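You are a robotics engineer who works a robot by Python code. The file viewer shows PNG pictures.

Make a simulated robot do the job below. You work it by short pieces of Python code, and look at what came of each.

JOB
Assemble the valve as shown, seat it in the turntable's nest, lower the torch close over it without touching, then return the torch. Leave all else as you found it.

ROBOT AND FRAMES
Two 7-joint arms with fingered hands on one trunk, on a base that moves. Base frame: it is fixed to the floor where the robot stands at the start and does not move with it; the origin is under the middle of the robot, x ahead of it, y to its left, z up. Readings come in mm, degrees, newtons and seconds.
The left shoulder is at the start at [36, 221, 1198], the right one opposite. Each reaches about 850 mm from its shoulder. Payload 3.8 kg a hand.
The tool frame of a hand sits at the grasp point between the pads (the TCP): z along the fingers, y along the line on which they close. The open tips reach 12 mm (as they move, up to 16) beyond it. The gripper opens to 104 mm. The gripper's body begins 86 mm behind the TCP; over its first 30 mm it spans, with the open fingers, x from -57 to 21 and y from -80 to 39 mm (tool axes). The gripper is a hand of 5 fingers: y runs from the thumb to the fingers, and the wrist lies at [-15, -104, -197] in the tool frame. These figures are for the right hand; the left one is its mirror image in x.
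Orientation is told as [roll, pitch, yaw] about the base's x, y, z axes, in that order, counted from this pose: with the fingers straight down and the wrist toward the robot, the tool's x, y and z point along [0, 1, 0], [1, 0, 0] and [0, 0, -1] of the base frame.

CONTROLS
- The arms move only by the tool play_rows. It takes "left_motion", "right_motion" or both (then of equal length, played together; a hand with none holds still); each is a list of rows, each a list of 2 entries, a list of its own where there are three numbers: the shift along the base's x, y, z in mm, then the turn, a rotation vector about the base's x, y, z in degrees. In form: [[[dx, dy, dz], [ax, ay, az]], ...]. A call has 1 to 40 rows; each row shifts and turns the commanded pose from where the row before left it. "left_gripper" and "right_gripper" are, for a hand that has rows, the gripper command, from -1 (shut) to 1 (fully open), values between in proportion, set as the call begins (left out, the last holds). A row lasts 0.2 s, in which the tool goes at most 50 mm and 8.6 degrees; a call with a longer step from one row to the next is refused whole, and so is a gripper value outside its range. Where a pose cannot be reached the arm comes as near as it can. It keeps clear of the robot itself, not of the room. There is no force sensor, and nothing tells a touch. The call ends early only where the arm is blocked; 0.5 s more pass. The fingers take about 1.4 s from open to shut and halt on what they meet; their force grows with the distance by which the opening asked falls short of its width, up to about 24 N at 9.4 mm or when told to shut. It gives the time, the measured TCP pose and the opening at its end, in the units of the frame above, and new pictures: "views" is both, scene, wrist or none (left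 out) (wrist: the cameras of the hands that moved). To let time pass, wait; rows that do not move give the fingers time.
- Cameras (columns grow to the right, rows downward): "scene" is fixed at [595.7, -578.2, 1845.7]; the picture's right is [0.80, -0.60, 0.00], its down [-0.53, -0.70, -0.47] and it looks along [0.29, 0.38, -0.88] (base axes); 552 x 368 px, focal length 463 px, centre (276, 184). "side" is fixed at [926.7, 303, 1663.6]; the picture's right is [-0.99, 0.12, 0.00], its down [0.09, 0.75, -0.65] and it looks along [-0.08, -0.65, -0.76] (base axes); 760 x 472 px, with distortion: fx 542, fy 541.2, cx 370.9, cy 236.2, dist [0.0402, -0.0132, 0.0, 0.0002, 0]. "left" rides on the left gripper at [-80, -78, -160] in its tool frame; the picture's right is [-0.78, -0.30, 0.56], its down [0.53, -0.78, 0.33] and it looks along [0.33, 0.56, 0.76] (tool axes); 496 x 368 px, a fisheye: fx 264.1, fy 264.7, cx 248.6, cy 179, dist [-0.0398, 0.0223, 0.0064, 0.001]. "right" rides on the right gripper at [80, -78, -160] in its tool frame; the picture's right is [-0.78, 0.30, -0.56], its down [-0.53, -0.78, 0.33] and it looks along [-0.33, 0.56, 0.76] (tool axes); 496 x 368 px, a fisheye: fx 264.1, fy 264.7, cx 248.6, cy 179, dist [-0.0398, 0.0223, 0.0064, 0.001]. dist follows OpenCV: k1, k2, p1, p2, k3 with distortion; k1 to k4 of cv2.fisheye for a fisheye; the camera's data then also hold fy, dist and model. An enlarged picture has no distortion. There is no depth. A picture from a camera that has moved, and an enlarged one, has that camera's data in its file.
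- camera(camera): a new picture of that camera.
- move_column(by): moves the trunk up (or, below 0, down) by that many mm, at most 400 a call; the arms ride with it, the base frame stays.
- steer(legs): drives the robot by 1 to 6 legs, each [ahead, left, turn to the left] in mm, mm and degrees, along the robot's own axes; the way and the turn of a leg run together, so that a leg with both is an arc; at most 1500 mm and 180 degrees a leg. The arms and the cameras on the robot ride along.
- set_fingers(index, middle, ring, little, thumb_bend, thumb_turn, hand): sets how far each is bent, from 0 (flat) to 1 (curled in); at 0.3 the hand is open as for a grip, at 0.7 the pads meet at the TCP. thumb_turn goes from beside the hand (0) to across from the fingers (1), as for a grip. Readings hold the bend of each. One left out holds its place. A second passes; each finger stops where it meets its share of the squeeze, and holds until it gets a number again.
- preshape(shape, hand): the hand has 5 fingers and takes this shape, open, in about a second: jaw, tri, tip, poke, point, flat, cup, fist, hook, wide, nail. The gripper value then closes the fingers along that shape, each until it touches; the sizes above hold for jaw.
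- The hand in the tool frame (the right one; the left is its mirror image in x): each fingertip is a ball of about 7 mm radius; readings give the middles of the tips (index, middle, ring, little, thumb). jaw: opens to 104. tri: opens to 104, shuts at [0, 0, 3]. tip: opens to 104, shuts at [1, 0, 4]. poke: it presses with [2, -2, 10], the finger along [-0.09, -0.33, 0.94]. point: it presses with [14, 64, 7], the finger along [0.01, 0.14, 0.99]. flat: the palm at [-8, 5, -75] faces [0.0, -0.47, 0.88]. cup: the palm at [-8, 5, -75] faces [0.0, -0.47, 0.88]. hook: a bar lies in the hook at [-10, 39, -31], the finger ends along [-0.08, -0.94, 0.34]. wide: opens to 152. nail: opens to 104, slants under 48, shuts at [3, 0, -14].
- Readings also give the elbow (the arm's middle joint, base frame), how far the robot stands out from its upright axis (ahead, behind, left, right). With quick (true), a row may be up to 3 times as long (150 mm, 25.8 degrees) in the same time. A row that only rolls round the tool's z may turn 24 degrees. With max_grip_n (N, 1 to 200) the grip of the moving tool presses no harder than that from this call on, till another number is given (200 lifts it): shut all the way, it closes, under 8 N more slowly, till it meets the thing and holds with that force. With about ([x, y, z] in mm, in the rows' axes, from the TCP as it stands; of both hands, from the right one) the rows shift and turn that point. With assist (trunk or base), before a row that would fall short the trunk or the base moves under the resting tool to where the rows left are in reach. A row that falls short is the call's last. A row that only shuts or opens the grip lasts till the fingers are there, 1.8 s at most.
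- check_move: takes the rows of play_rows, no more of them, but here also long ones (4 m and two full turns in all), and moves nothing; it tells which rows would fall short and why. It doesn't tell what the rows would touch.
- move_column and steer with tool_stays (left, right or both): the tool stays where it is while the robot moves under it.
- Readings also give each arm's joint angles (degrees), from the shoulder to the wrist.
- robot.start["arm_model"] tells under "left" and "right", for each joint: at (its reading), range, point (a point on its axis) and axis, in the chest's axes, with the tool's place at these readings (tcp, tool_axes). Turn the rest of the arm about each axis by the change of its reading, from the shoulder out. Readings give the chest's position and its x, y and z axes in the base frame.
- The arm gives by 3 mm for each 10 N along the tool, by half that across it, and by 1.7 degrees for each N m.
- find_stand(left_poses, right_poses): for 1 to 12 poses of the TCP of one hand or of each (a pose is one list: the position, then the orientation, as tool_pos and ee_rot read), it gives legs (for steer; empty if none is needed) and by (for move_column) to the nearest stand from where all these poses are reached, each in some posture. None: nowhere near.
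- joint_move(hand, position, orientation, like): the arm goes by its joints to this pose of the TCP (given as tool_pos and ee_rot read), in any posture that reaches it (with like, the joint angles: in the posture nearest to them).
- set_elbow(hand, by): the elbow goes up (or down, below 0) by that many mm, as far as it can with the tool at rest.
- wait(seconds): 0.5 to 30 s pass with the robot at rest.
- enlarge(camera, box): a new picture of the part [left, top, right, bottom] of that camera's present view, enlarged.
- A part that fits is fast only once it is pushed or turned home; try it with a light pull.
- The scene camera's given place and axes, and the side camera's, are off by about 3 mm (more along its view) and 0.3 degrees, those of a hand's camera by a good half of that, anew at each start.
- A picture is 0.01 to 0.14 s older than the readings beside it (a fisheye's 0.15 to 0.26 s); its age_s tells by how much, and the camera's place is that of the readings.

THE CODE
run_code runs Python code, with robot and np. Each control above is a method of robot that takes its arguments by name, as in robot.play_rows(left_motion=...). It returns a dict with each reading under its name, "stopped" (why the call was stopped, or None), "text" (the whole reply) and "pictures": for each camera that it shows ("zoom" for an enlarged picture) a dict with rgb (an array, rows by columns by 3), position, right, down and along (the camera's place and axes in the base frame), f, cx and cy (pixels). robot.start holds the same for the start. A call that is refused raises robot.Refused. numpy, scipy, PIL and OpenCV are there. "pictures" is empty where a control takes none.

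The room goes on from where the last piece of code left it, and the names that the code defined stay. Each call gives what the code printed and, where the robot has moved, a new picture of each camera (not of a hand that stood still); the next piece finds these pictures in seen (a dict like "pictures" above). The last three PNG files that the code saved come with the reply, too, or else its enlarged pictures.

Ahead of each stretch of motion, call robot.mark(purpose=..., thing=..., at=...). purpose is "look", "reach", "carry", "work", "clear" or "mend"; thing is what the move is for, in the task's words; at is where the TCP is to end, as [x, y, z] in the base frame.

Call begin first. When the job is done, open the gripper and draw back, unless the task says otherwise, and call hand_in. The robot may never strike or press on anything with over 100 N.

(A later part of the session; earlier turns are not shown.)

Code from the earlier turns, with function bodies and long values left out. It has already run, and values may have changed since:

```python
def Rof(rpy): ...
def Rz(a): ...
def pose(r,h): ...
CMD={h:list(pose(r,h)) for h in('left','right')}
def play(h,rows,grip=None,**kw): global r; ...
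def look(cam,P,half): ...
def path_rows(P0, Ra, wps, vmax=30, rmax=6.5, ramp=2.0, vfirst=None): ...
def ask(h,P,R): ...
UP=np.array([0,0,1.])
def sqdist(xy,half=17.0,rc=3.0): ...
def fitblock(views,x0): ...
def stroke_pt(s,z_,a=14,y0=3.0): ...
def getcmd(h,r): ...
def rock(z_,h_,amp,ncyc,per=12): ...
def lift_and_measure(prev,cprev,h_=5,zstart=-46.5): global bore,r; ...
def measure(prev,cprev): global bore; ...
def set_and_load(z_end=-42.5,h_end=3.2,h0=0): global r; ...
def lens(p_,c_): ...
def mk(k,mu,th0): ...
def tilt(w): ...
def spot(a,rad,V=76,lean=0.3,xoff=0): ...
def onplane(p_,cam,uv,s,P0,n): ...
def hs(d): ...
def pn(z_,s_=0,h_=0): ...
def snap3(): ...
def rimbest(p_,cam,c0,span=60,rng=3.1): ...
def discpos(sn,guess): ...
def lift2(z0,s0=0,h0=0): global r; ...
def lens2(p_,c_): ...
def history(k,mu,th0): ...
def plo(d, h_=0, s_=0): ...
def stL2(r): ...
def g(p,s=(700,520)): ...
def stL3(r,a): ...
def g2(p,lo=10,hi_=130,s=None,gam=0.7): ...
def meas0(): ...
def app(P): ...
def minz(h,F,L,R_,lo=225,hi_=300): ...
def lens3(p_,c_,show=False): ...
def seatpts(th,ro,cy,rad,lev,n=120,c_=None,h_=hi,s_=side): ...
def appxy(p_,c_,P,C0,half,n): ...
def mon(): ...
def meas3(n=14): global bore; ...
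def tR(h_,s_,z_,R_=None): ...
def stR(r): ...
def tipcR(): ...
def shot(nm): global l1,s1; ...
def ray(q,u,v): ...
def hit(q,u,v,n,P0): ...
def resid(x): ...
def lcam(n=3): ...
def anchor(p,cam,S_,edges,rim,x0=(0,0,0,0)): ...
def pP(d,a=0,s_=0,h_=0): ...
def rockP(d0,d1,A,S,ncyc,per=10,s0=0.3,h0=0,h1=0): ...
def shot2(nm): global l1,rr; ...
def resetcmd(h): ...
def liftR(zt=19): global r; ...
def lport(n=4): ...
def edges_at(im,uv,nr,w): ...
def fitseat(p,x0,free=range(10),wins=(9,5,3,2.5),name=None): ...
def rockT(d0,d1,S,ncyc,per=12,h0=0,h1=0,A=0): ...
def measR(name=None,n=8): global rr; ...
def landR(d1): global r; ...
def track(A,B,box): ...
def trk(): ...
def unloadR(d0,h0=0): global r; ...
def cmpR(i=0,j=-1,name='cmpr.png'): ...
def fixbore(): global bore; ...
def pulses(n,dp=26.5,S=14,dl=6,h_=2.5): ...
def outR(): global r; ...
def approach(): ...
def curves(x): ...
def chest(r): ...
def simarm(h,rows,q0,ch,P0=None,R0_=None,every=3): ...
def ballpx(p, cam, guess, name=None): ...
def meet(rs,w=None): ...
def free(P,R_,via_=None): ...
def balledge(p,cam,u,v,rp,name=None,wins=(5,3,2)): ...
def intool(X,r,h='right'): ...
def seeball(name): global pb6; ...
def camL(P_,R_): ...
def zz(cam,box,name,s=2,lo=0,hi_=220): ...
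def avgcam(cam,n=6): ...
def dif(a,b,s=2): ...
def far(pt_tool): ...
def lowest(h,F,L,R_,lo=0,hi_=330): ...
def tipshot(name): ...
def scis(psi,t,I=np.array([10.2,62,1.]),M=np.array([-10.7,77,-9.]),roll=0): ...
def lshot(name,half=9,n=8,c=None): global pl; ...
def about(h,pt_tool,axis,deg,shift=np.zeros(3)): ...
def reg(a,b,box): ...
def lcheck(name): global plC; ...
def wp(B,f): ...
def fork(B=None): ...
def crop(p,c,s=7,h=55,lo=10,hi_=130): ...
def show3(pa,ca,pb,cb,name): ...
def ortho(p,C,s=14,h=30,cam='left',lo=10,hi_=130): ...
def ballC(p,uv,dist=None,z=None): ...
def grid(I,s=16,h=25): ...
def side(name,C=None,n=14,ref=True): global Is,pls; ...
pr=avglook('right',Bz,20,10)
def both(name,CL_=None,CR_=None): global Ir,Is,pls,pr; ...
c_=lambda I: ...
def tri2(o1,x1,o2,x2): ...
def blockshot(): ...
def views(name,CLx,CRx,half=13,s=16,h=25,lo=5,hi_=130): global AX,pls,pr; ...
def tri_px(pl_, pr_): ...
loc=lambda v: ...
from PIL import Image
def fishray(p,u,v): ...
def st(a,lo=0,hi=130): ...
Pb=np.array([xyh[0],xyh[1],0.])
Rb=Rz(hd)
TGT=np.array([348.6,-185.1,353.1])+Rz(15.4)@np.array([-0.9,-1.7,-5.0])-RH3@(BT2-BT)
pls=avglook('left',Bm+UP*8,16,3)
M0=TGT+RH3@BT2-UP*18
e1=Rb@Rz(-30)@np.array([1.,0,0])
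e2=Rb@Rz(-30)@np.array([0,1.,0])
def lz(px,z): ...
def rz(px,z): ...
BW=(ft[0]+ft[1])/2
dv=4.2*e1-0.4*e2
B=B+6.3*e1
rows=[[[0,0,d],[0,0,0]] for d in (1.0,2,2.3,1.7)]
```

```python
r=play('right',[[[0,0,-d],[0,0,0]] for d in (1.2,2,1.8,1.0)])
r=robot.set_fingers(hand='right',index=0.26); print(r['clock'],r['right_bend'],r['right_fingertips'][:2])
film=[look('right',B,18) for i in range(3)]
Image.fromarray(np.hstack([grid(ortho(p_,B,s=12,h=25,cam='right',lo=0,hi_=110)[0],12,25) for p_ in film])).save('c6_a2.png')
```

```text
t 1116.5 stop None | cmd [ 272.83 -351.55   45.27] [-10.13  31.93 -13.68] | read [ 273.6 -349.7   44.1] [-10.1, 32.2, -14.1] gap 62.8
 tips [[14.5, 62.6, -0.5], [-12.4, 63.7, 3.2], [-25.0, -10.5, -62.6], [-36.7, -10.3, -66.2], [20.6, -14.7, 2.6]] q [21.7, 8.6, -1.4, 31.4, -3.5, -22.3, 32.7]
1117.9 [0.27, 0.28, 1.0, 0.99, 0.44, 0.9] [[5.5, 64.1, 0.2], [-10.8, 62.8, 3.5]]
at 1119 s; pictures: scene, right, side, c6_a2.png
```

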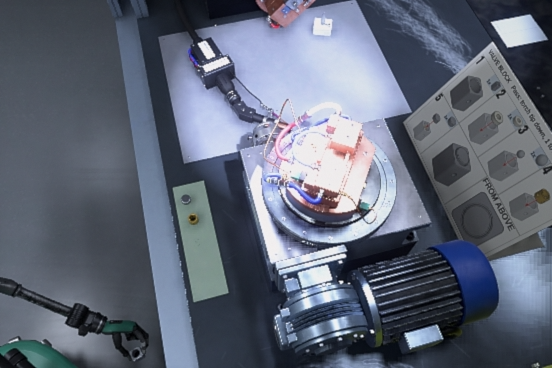

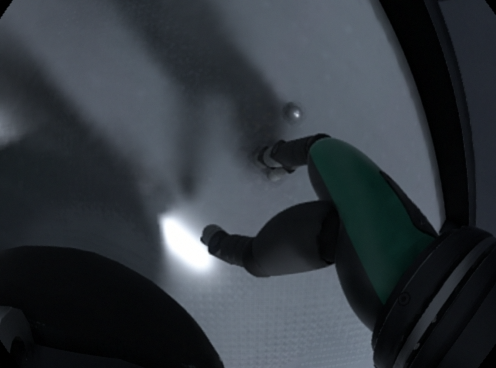

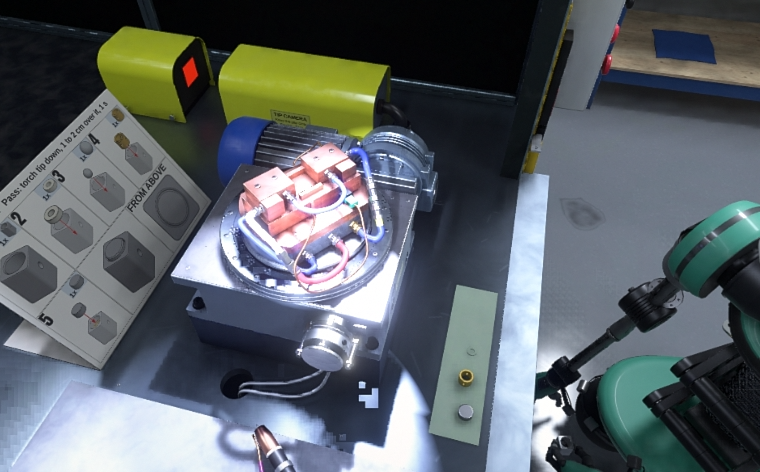

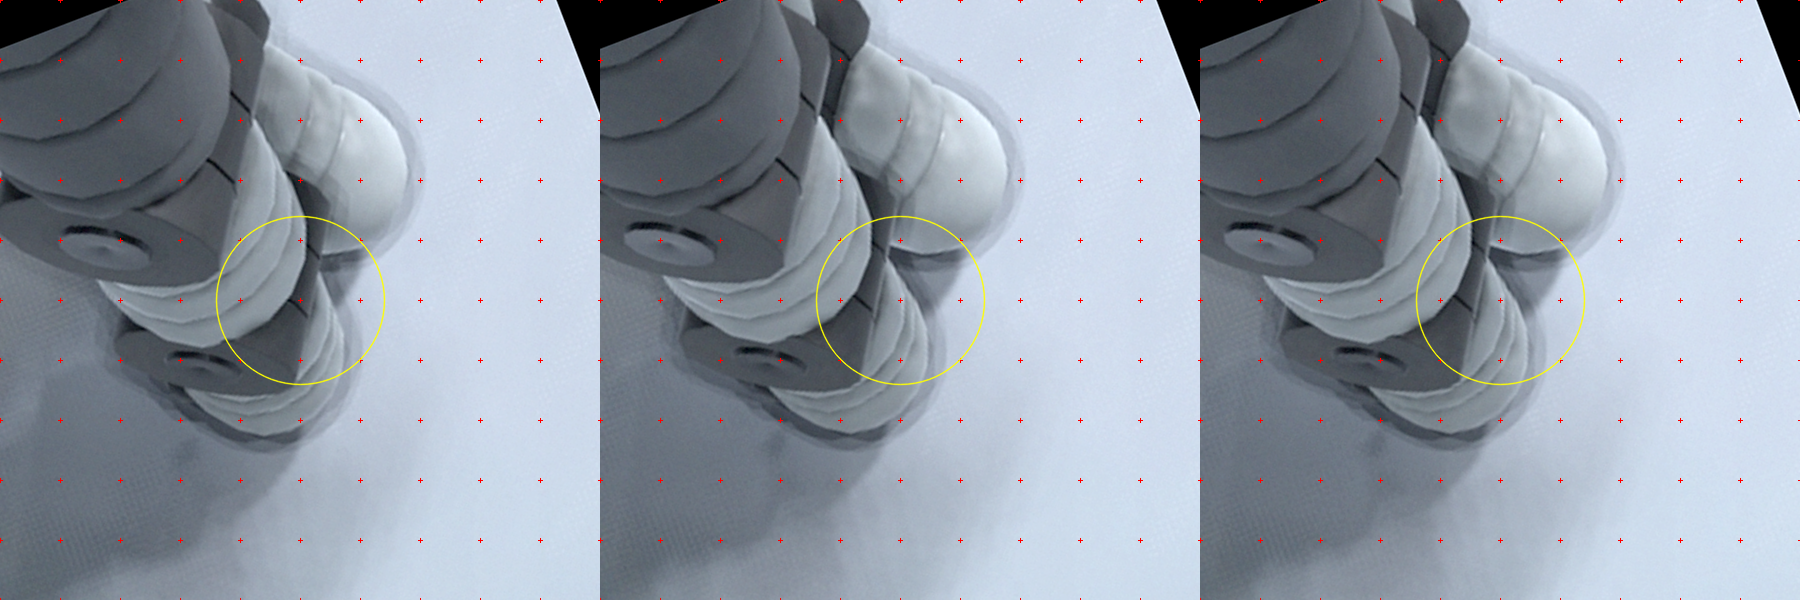

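```python
pr0=robot.camera(camera='right')['pictures']['right']; o2,d2=fishray(pr0,292,112); B2=o2+d2*(7-o2[2])/d2[2]; print(B2,loc(B2-B),Rb.T@(B2-Pb))
import re
def spare(rel,yaw,roll=-10,pit=32):
    R_=Rb@Rz(yaw)@Rof([roll,pit,-2.2]); P_=Pb+Rb@np.array([rel[0],rel[1],7.])-R_@BW
    t=ask('right',P_-UP*20,R_); m=re.search(r'short by ([\d.]+) mm',t); t0=ask('right',P_,R_)
    return (round(20-float(m.group(1))) if m else 20, 'S' if 'stretched' in t else t[t.find('(')+8:t.find('(')+30], t0.startswith('every'))
for rel in ((253,-338),(240,-320),(260,-300),(280,-280),(295,-250),(305,-220),tuple((Rb.T@(B2-Pb))[:2].round())):
    print(rel,[(y,spare(rel,y)) for y in (-30,-15,0)])
```

```text
[ 378.89 -366.09    7.  ] [56.26  6.41  0.  ] [ 301.45 -363.42    7.  ]
(253, -338) [(-30, (6, 'S', True)), (-15, (6, 'S', True)), (0, (2, 'S', True))]
(240, -320) [(-30, (4, 'S', True)), (-15, (7, 'S', True)), (0, (7, 'S', True))]
(260, -300) [(-30, (-3, 'S', True)), (-15, (3, 'S', True)), (0, (6, 'S', True))]
(280, -280) [(-30, (-15, 'S', True)), (-15, (-8, 'S', True)), (0, (-3, 'S', True))]
(295, -250) [(-30, (-29, 'S', True)), (-15, (-23, 'S', True)), (0, (-17, 'S', True))]
(305, -220) [(-30, (-46, 'S', True)), (-15, (-32, 'S', True)), (0, (-25, 'S', True))]
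(np.float64(301.0), np.float64(-363.0)) [(-30, (-21, 'S', False)), (-15, (-21, 'S', False)), (0, (-26, 'S', False))]
at 1119 s; pictures: scene, side
```

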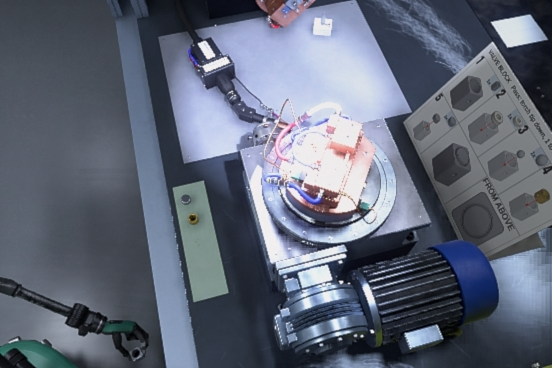

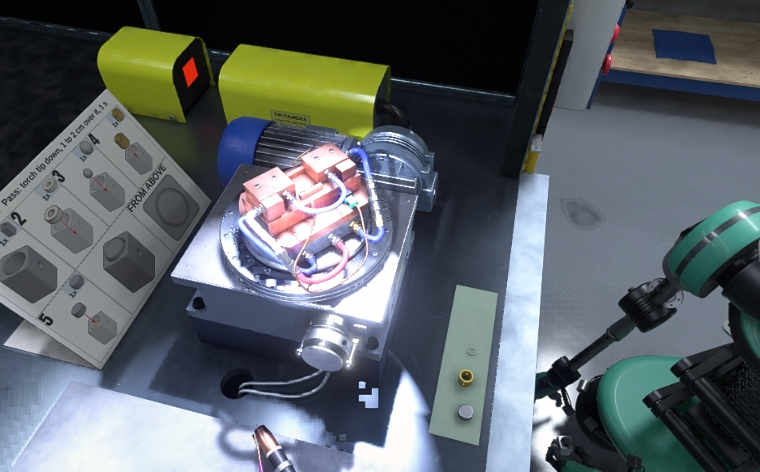

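```python
B=B2.copy()
r=play('right',path_rows(*CMD['right'],[(CMD['right'][0]+UP*40,None)],14,3,1.5),max_grip_n=200)
rel=Rb.T@(B-Pb); leg=[float(rel[0]-250),float(rel[1]+330),0.]
PL0,RL0=pose(r,'left'); PR0,RR0=pose(r,'right'); Pb0=Pb.copy()
robot.mark(purpose='mend',thing='steel ball',at=[float(x) for x in CMD['right'][0]+Rb@np.array([leg[0],leg[1],0])])
r=robot.steer(legs=[leg]); print(leg,r['clock'],r['stopped'],r['robot x, y, heading'],r['right_tool_pos'],r['right_ee_rot'],r['left_tool_pos'],r['left_ee_rot'],r['left_finger_gap'])
r=robot.preshape(shape='cup',hand='right'); print(r['clock'],r['right_bend'],r['right_fingertips'])
```

```text
t 1119.9 stop None | cmd [ 272.83 -351.55   85.27] [-10.13  31.93 -13.68] | read [ 272.  -349.6   84.1] [-10.2, 32.2, -14.1] gap 66.0
 tips [[7.2, 63.8, 0.0], [-10.8, 62.8, 3.5], [-25.0, -10.5, -62.6], [-36.7, -10.3, -66.2], [20.6, -14.7, 2.6]] q [8.6, 12.2, -4.6, 56.6, -0.2, -34.6, 35.6]
[51.44780142834833, -33.424127264331105, 0.0] 1121.3 None [38.3, -132.2, 18.4] [333.8, -364.6, 83.8] [-10.2, 32.2, -14.0] [441.0, -147.6, 274.3] [-56.0, 0.0, -6.8] 23.7
1122.2 [0.0, 0.0, 0.04, 0.08, 0.76, 0.32] [[18.6, 97.8, -25.9], [-10.4, 106.6, -19.2], [-37.2, 92.1, -18.8], [-63.1, 68.9, -31.3], [55.8, 36.6, -34.3]]
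at 1122 s; pictures: scene, right, left, side
```

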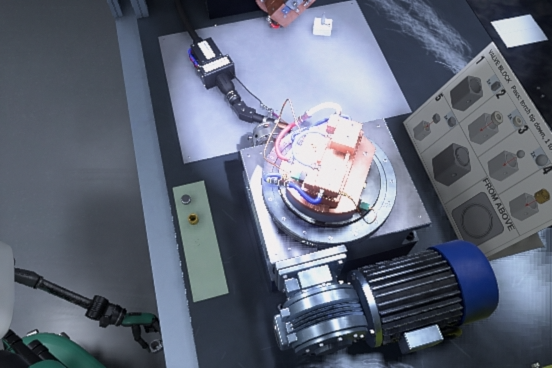

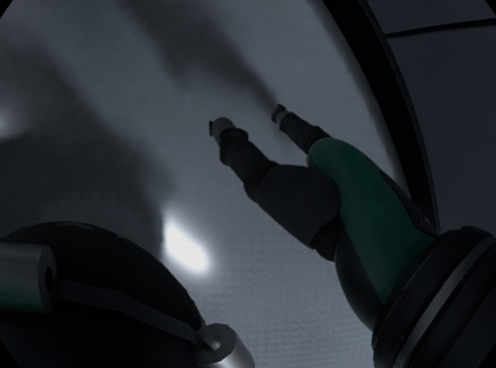

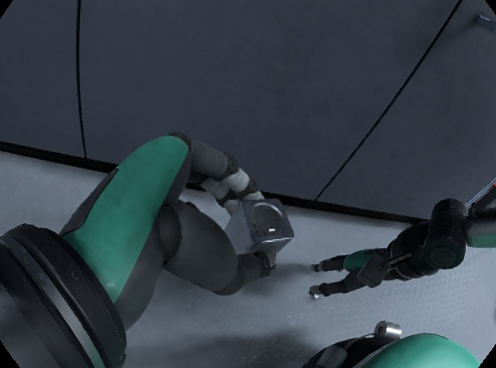

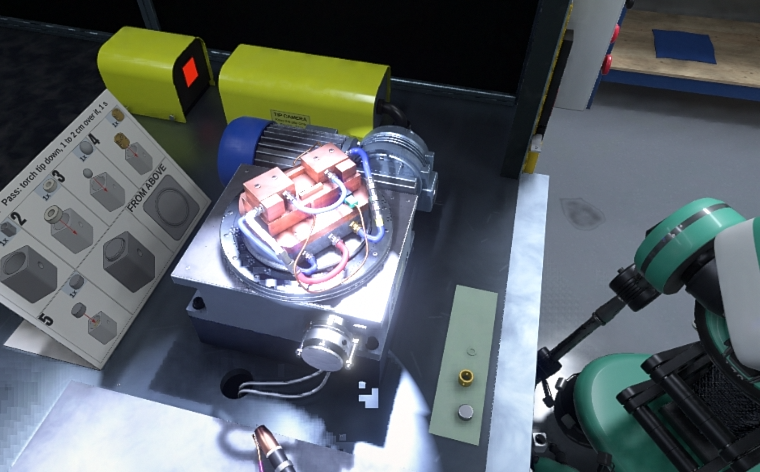

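```python
Pb=np.array([38.3,-132.2,0.]); dB=Pb-Pb0
CMD['right'][0]=CMD['right'][0]+dB; CMD['left'][0]=CMD['left'][0]+dB; TGT=TGT+dB; M0=M0+dB
print(CMD['right'][0],r['right_tool_pos'],CMD['left'][0],r['left_tool_pos'])
r=robot.preshape(shape='point',hand='right'); print(r['clock'],r['right_bend'],r['right_fingertips'][:2])
r=robot.set_fingers(hand='right',middle=0.24); 
BW=np.array([1.3,66.0,1.2]); RW3=Rb@Rz(-24)@Rof([-17.5,32,0])
rows=path_rows(*CMD['right'],[(B+UP*26-RW3@BW,RW3)],3,1.0,2); print(len(rows),robot.check_move(right_motion=rows)['text'][:200], ask('right',B-UP*3-RW3@BW,RW3))
```

```text
[ 333.43 -366.65   85.27] [333.7, -364.3, 83.9] [ 442.2 -147.3  274.1] [440.7, -147.5, 274.5]
1124.1 [0.25, 0.97, 0.96, 0.96, 0.95, 0.61] [[14.3, 67.8, -2.6], [-10.1, -8.2, -54.2]]
16 every row is in reach
right fingertips at the last pose, as now bent (base frame): [[376.0, -351.0, 31.0], [341.0, -362.0, 90.0], [350.0, -367.0, 130.0], [353.0, -376.0, 137.0], [363.0, -337.0, 69.0]] every row is in reach
at 1125 s; pictures: scene, right, side
```

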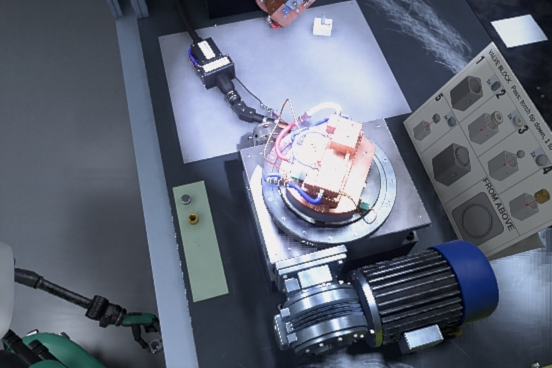

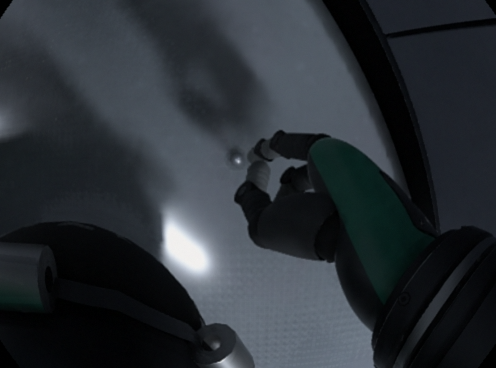

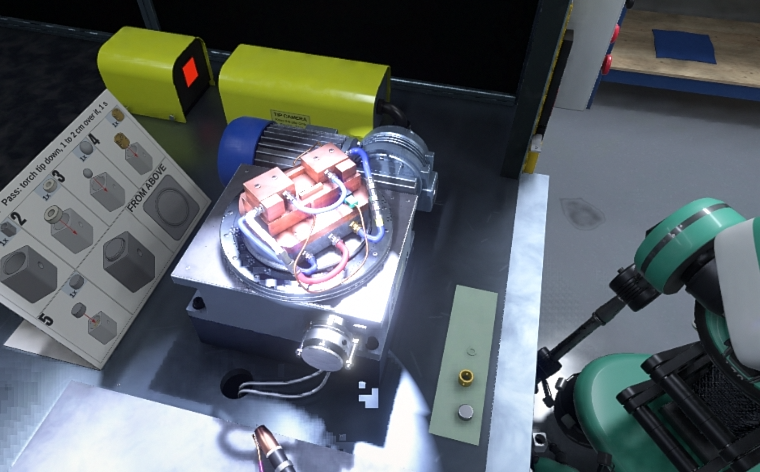

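```python
r=play('right',rows)
r=robot.set_fingers(hand='right',thumb_bend=0.66); print(r['clock'],r['right_bend'],r['right_fingertips'][:2])
e1=Rb@Rz(-24)@np.array([1.,0,0]); e2=Rb@Rz(-24)@np.array([0,1.,0])
PRn,RRn=pose(r,'right'); Cm=PRn+RRn@BW
views('c6_a3.png',(Cm*0.6+B*0.4),(Cm*0.6+B*0.4),half=26,s=12,h=33)
```

```text
t 1128.8 stop None | cmd [ 323.9  -361.68   69.28] [-17.5  32.   -5.5] | read [ 322.  -359.1   67.9] [-17.2, 32.3, -5.7] gap 26.9
 tips [[13.1, 62.4, 0.3], [-11.3, 69.4, 2.1], [-25.0, -9.6, -62.8], [-35.6, -9.8, -67.3], [17.9, 31.2, -26.7]] q [13.1, 10.3, -10.8, 48.8, -14.5, -34.0, 40.0]
1129.7 [0.29, 0.24, 1.0, 1.0, 0.45, 0.9] [[13.1, 62.4, 0.3], [-11.3, 69.4, 2.1]]
left v,x,y [ 0.06 -0.6  -0.79] [-0.99 -0.11  0.  ] [-0.08  0.79 -0.61] 514 | right [ 0.22 -0.53 -0.82] [-0.93 -0.37  0.  ] [-0.31  0.76 -0.58] 239
at 1130 s; pictures: scene, right, side, c6_a3.png
```

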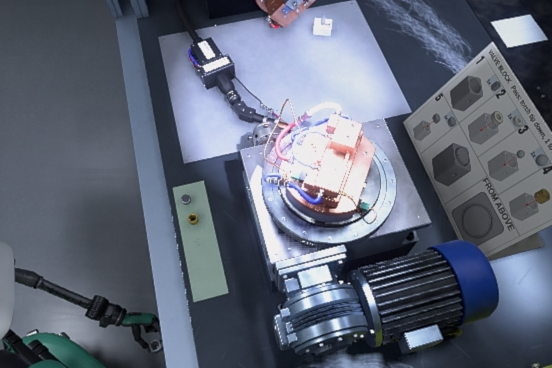

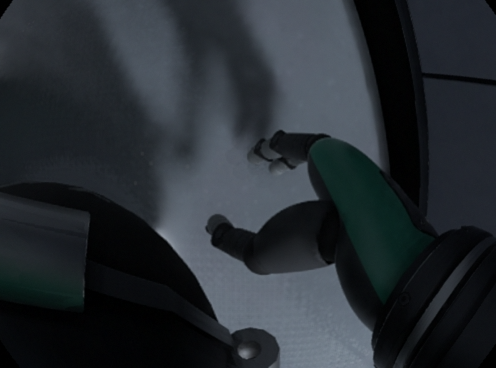

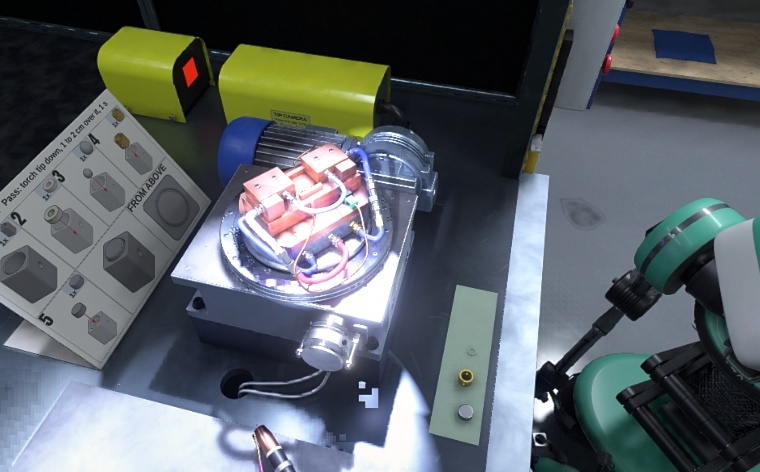

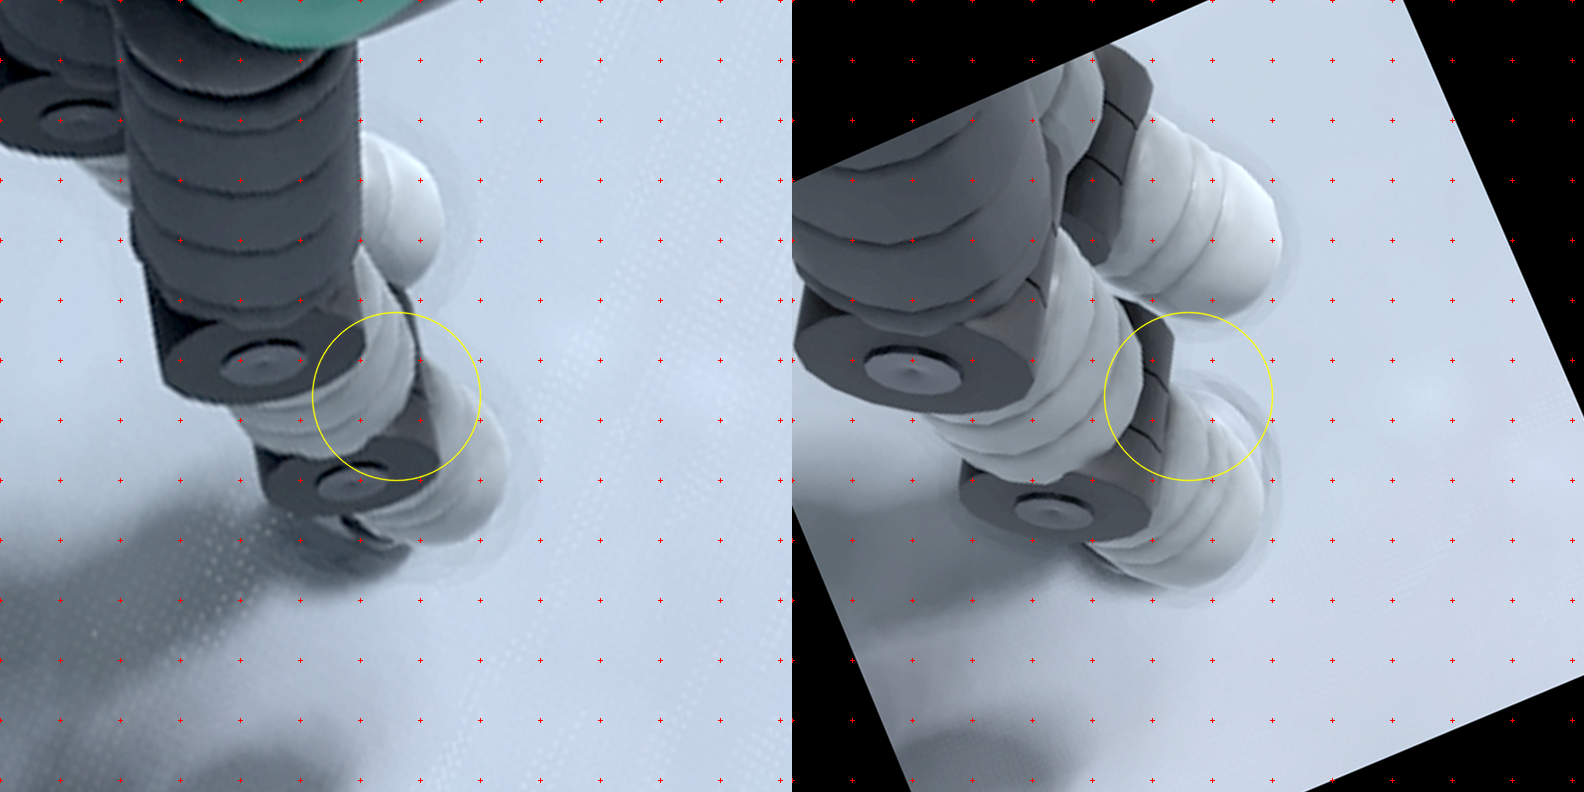

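```python
ft=np.array(r['right_fingertips']); Ir,Mr=PRn+RRn@ft[0],PRn+RRn@ft[1]; print('model',Ir,Mr,loc(Mr-Ir),loc((Mr+Ir)/2-B))
Im,ei=tri_px((428,462),(1177,501)); Mm,em=tri_px((363,211),(1200,239)); print(Im,ei,Mm,em,loc(Mm-Im))
for f,pi,pm,pb_ in((lz,(428,462),(363,211),(365,470)),(rz,(1177,501),(1200,239),(1183,468))):
    a,b,c=f(pi,Ir[2]),f(pm,Mr[2]),f(pb_,7); print(a,b,c,loc(b-a),loc((a+b)/2-c))
o2,d2=fishray(seen['right'],252,156)
Ir_,_,_,_=ortho(pr,B,s=24,h=16,cam='right',lo=40,hi_=110); Il_,_,_,_=ortho(pls,B,s=24,h=16,cam='left',lo=20,hi_=130); Image.fromarray(np.hstack([grid(Il_,24,16),grid(Ir_,24,16)])).save('c6_a4.png')
```

```text
model [ 373.81 -351.65   31.04] [ 380.25 -376.26   31.94] [  8.77 -23.87   0.9 ] [-2.06  1.95 24.49]
[ 374.58 -349.71   30.75] 2.1146022842784387 [ 380.44 -377.09   28.62] 2.570546670411037 [  8.46 -26.69  -2.13]
[ 375.08 -350.66   31.04] [ 380.67 -376.01   31.94] [ 380.49 -367.78    7.  ] [  7.99 -24.69   0.9 ] [-3.03  4.17 24.49]
[ 373.92 -348.44   31.04] [ 379.27 -372.99   31.94] [ 378.95 -366.89    7.  ] [  7.68 -23.93   0.9 ] [-2.94  5.92 24.49]
at 1130 s; pictures: c6_a4.png
```

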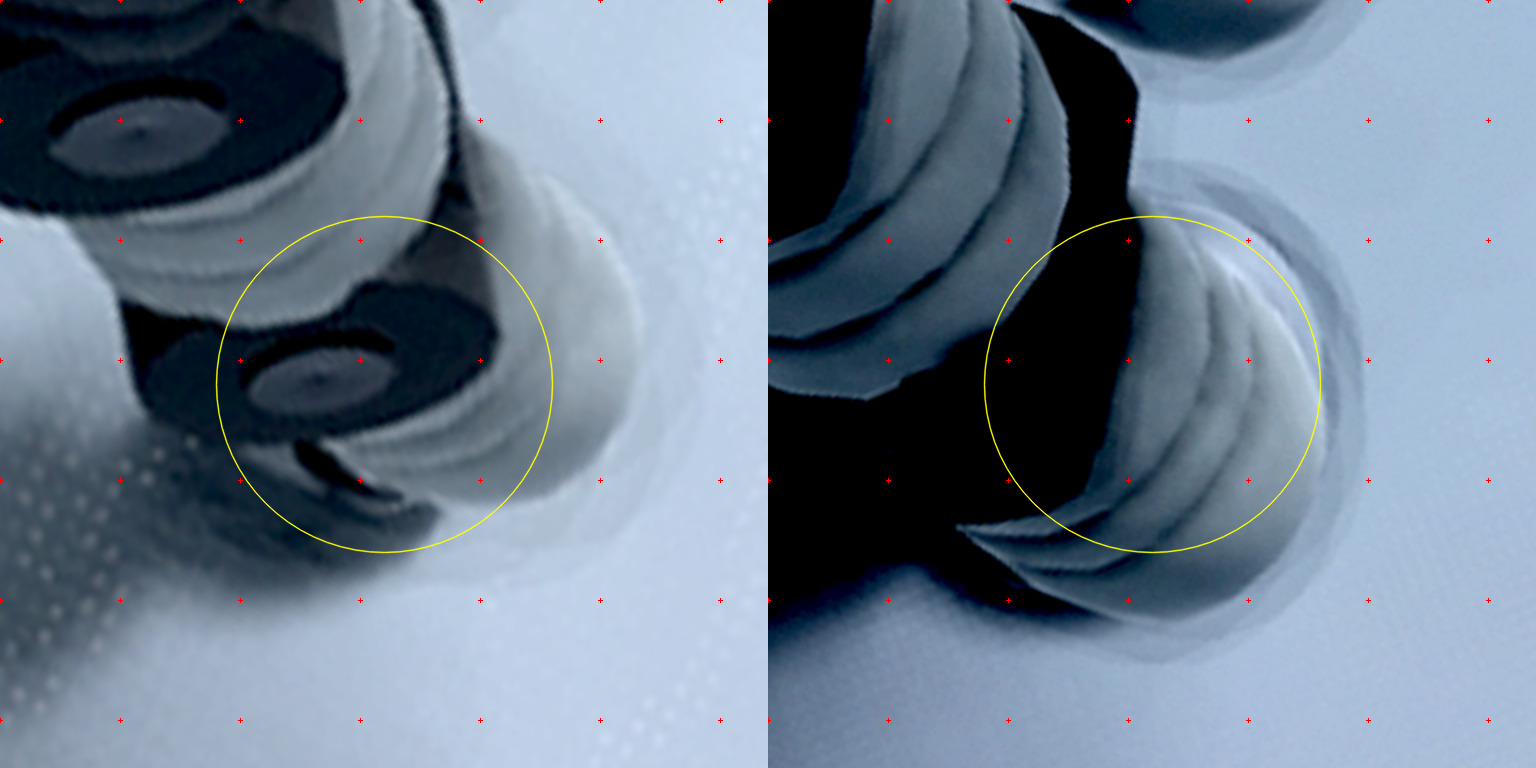

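```python
B=np.array([379.5,-367.2,7.]); dv=3.6*e1-5.0*e2
rows=path_rows(*CMD['right'],[(CMD['right'][0]+dv*0.9-8*UP,None),(CMD['right'][0]+dv-16.3*UP,None)],5,3,1.5)
r=play('right',rows,max_grip_n=13)
views('c6_a5.png',B+UP*3,B+UP*3,half=18)
```

```text
t 1131.3 stop None | cmd [ 327.   -367.     52.98] [-17.5  32.   -5.5] | read [ 326.2 -363.8   51. ] [-17.2, 32.3, -5.7] gap 62.3
 tips [[13.1, 62.4, 0.3], [-11.3, 69.4, 2.1], [-25.0, -9.6, -62.8], [-35.6, -9.8, -67.3], [21.1, -13.8, 1.9]] q [18.9, 9.3, -10.9, 37.7, -16.4, -28.6, 41.6]
left v,x,y [ 0.07 -0.6  -0.8 ] [-0.99 -0.11  0.  ] [-0.09  0.79 -0.6 ] 524 | right [ 0.21 -0.53 -0.82] [-0.93 -0.37  0.  ] [-0.3   0.76 -0.57] 234
at 1131 s; pictures: scene, right, side, c6_a5.png
```

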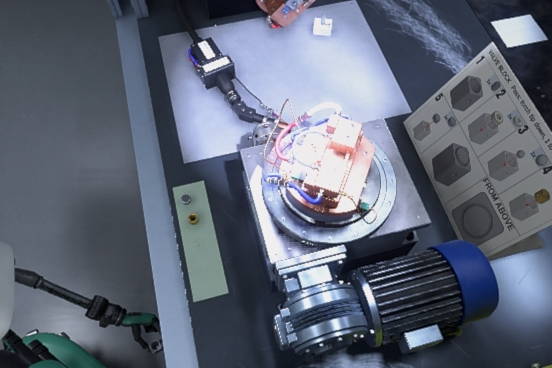

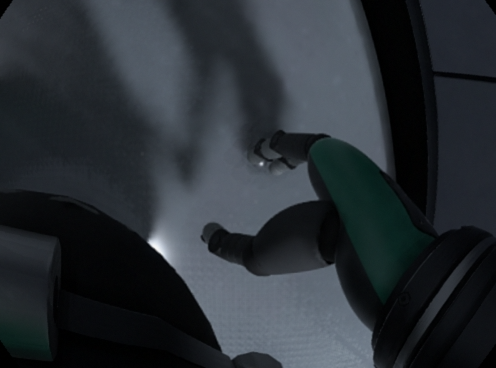

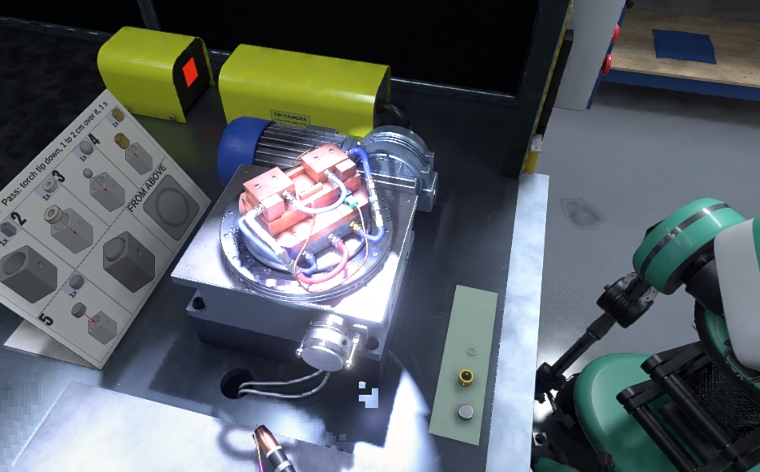

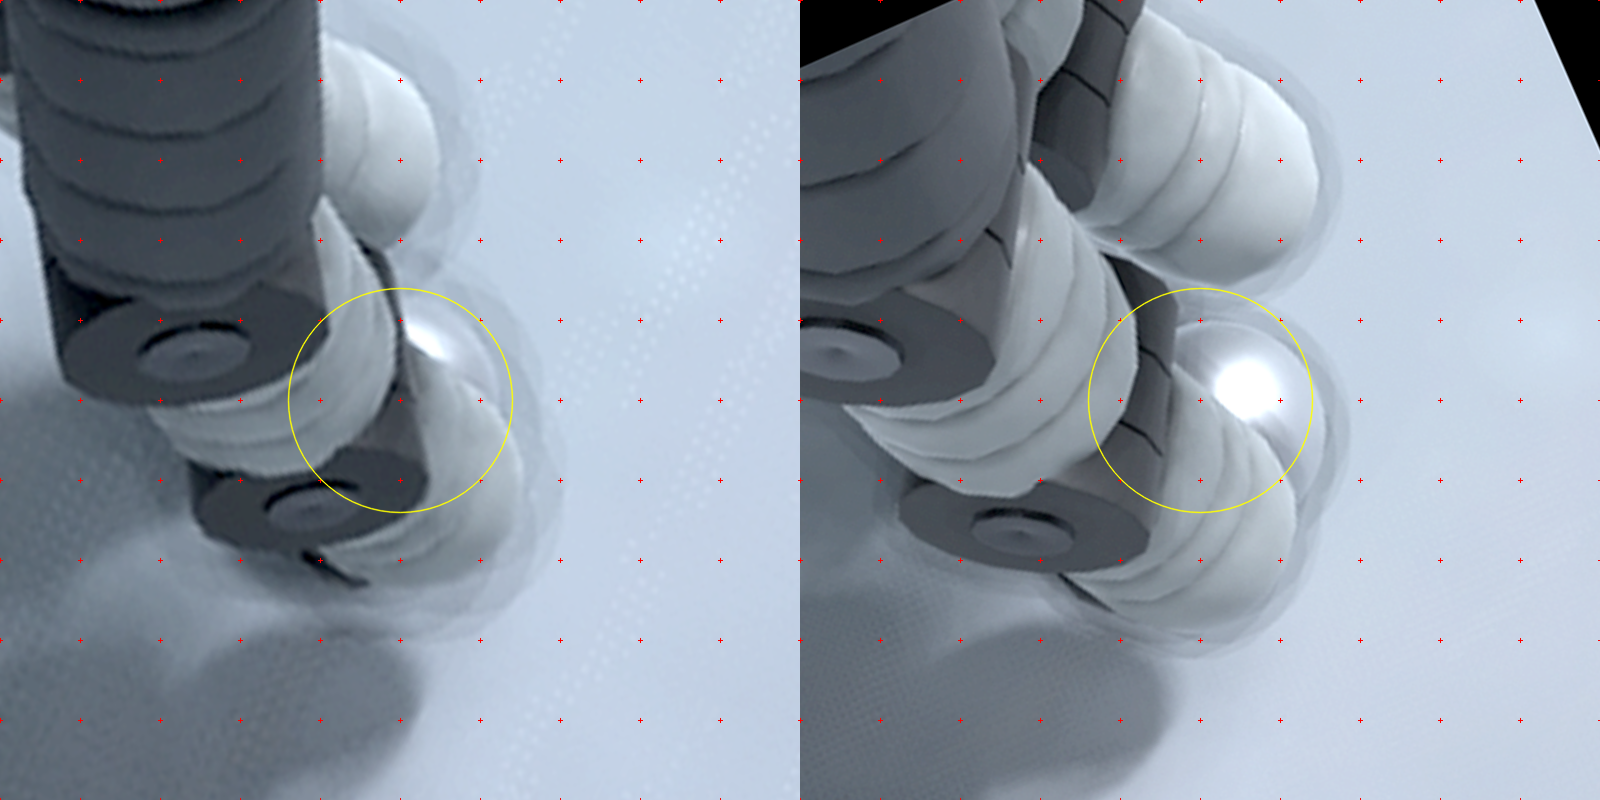

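```python
rows=path_rows(*CMD['right'],[(CMD['right'][0]+0.5*e2-0.2*e1-7.3*UP,None)],2,3,1.5)
r=play('right',rows)
views('c6_a6.png',B,B,half=18)
```

```text
t 1132.7 stop None | cmd [ 326.85 -366.49   45.68] [-17.5  32.   -5.5] | read [ 327.3 -363.1   43.5] [-17.3, 32.2, -5.7] gap 61.0
 tips [[13.8, 61.8, 0.2], [-10.9, 69.0, 1.9], [-25.0, -9.6, -62.8], [-35.6, -9.8, -67.3], [21.1, -13.8, 1.9]] q [21.9, 8.5, -10.9, 31.9, -18.6, -25.8, 43.6]
left v,x,y [ 0.07 -0.59 -0.8 ] [-0.99 -0.11  0.  ] [-0.09  0.8  -0.6 ] 527 | right [ 0.21 -0.54 -0.81] [-0.93 -0.37  0.  ] [-0.3   0.76 -0.58] 231
at 1133 s; pictures: scene, right, side, c6_a6.png
```

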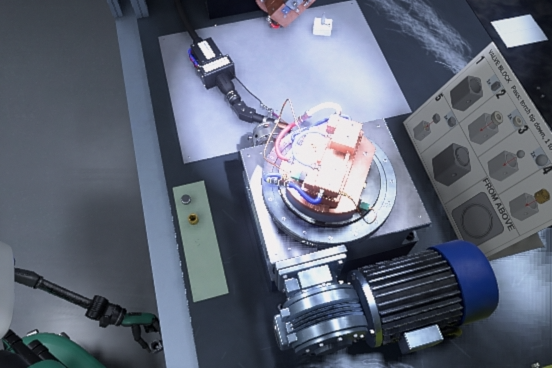

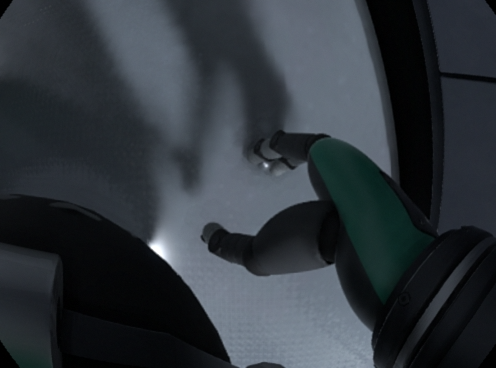

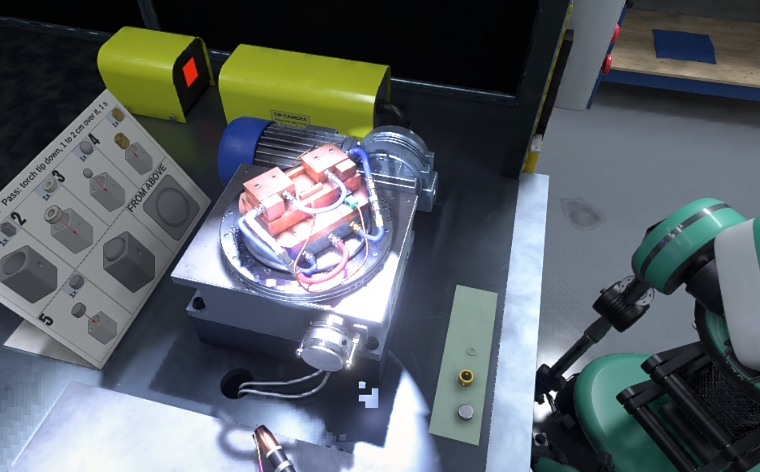

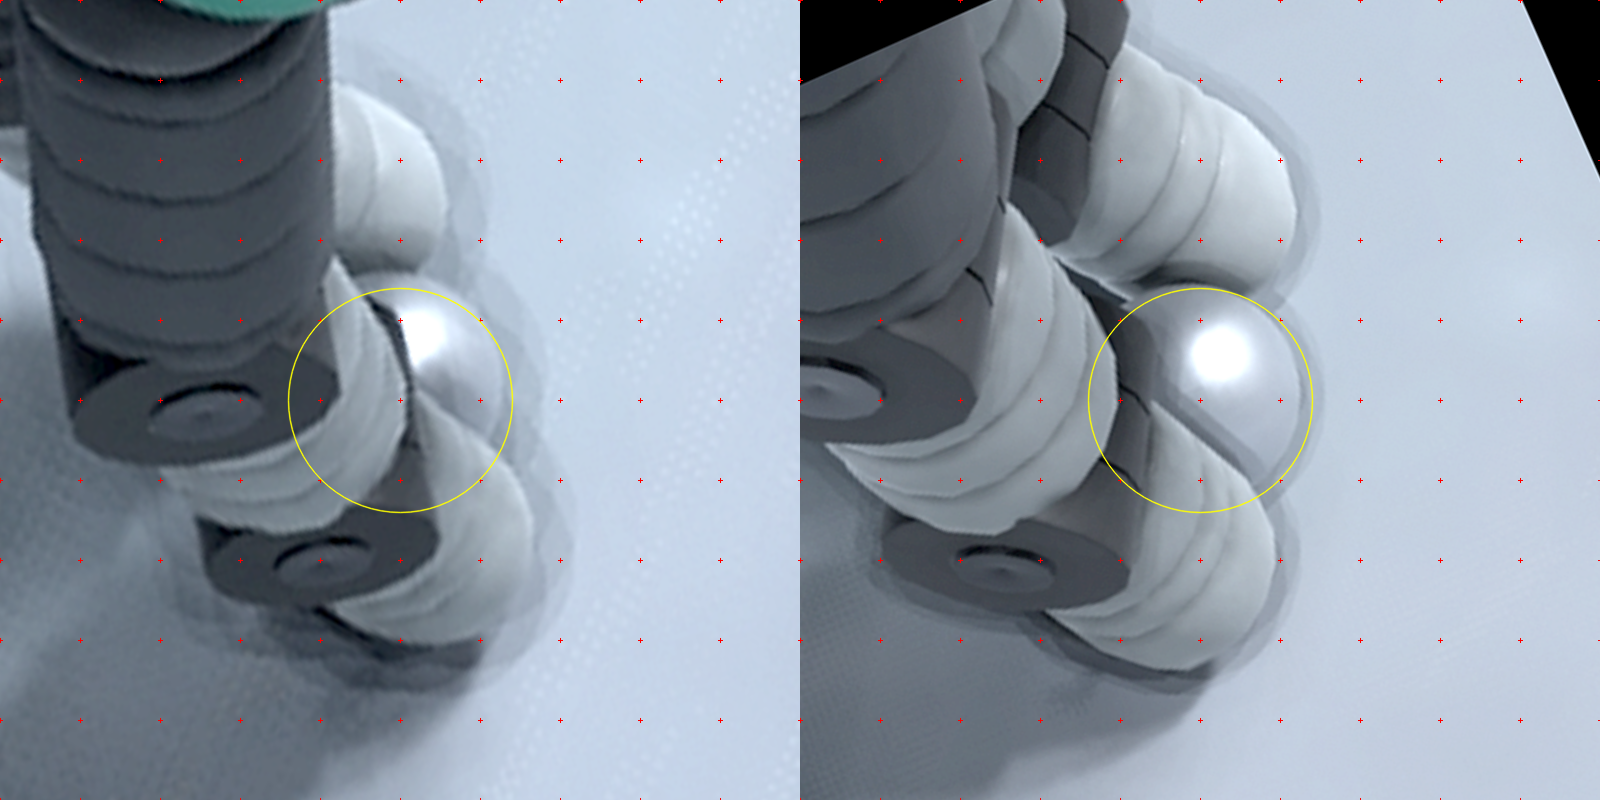

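```python
rows=[[(-0.25*e1-0.55*UP).tolist(),[0,0,0]]]*2
r=play('right',rows)
views('c6_a7.png',B,B,half=18)
```

```text
t 1133.6 stop None | cmd [ 326.35 -366.44   44.58] [-17.5  32.   -5.5] | read [ 326.8 -363.2   43.3] [-17.3, 31.7, -5.8] gap 61.0
 tips [[13.8, 61.8, 0.2], [-11.4, 69.7, 2.0], [-25.0, -9.6, -62.8], [-35.6, -9.8, -67.3], [21.1, -13.8, 1.9]] q [21.7, 8.4, -10.9, 32.0, -19.8, -25.6, 44.6]
left v,x,y [ 0.07 -0.59 -0.8 ] [-0.99 -0.11  0.  ] [-0.09  0.8  -0.6 ] 527 | right [ 0.22 -0.54 -0.81] [-0.93 -0.37  0.  ] [-0.3   0.76 -0.58] 230
at 1134 s; pictures: scene, side, c6_a7.png
```

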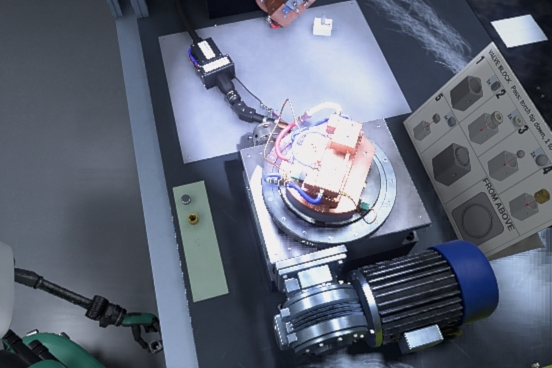

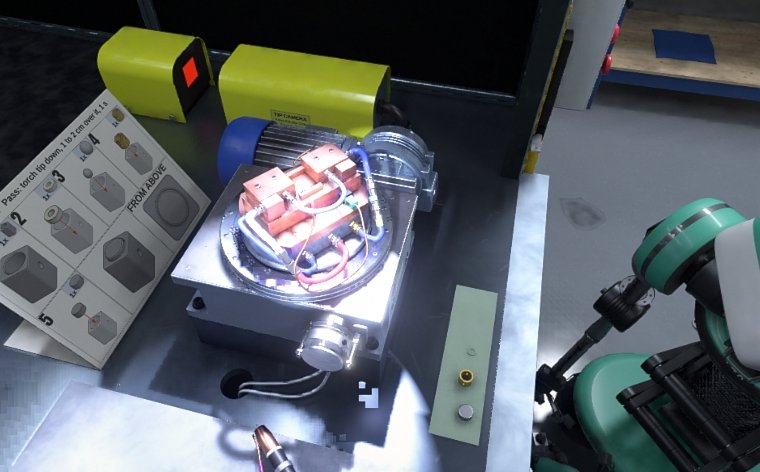

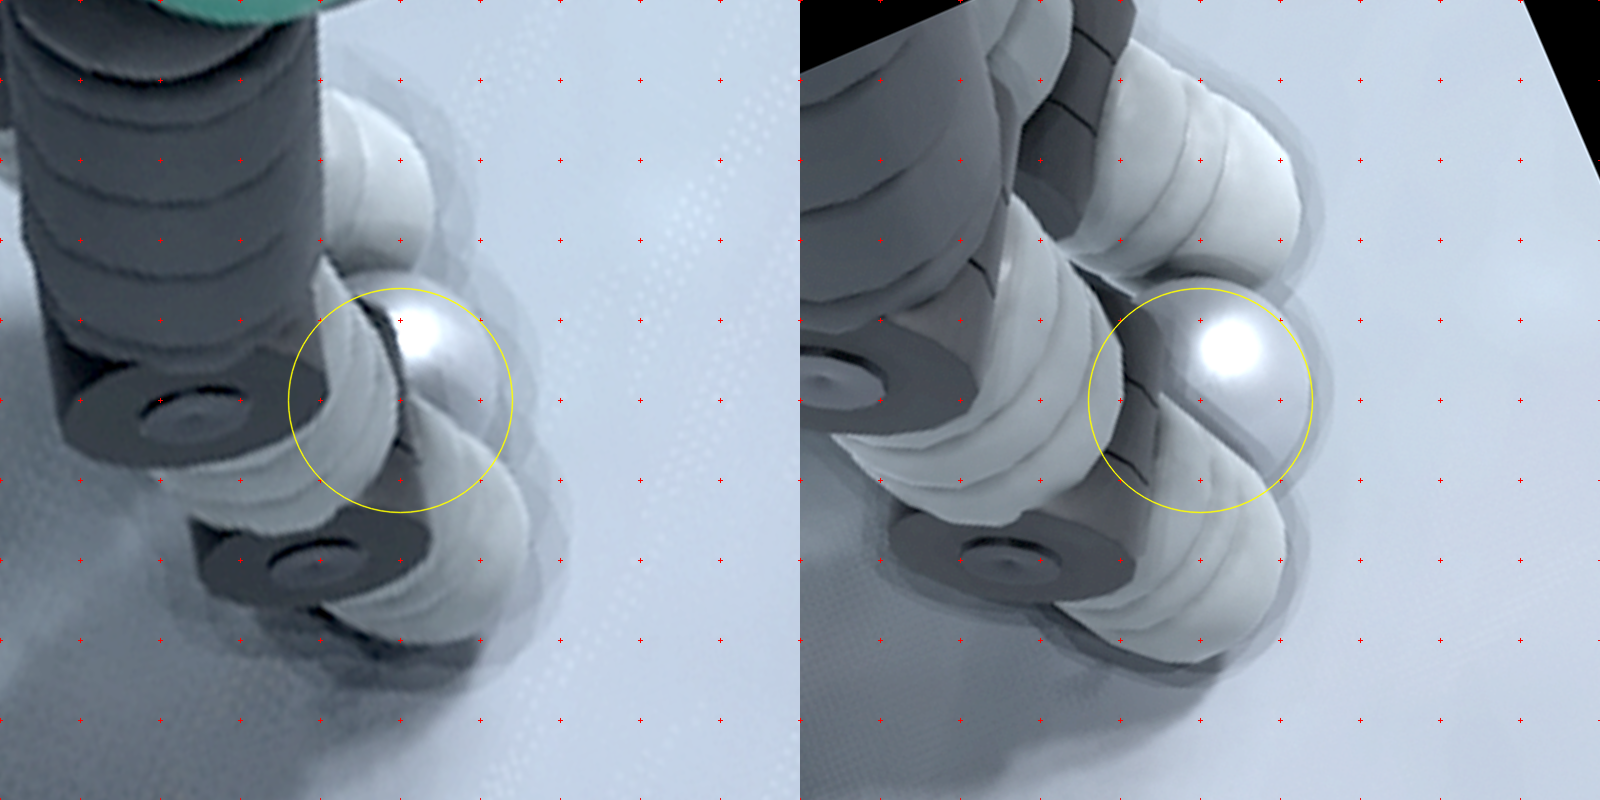

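```python
def spacing(r): f=np.array(r['right_fingertips']); return f[0,0]-f[1,0]
robot.mark(purpose='mend',thing='steel ball',at=[float(x) for x in CMD['right'][0]+UP*12])
r=robot.set_fingers(hand='right',index=0.27); print(r['clock'],r['right_bend'][:2],r['right_fingertips'][:2],spacing(r))
if spacing(r)>20.5:
    r=play('right',[[[0,0,d],[0,0,0]] for d in (1.2,2.4,3.4,3.2,1.8)]); print(spacing(r))
Bc=pose(r,'right')[0]+pose(r,'right')[1]@BW
p_=look('right',Bc,18)
Image.fromarray(grid(ortho(p_,Bc,s=16,h=25,cam='right',lo=0,hi_=110)[0],16,25)).save('c6_a8.png')
```

```text
1134.9 [0.27, 0.24] [[11.6, 64.9, -1.3], [-11.9, 69.7, 2.3]] 23.5
t 1136.4 stop None | cmd [ 326.35 -366.44   56.58] [-17.5  32.   -5.5] | read [ 326.4 -363.2   55.1] [-17.3, 32.3, -5.6] gap 64.1
 tips [[13.3, 65.3, -1.2], [-11.6, 69.1, 3.2], [-25.0, -9.6, -62.8], [-35.6, -9.8, -67.3], [21.1, -13.8, 1.9]] q [17.5, 9.6, -10.7, 40.6, -15.9, -30.1, 40.9]
24.9
at 1137 s; pictures: scene, right, side, c6_a8.png
```

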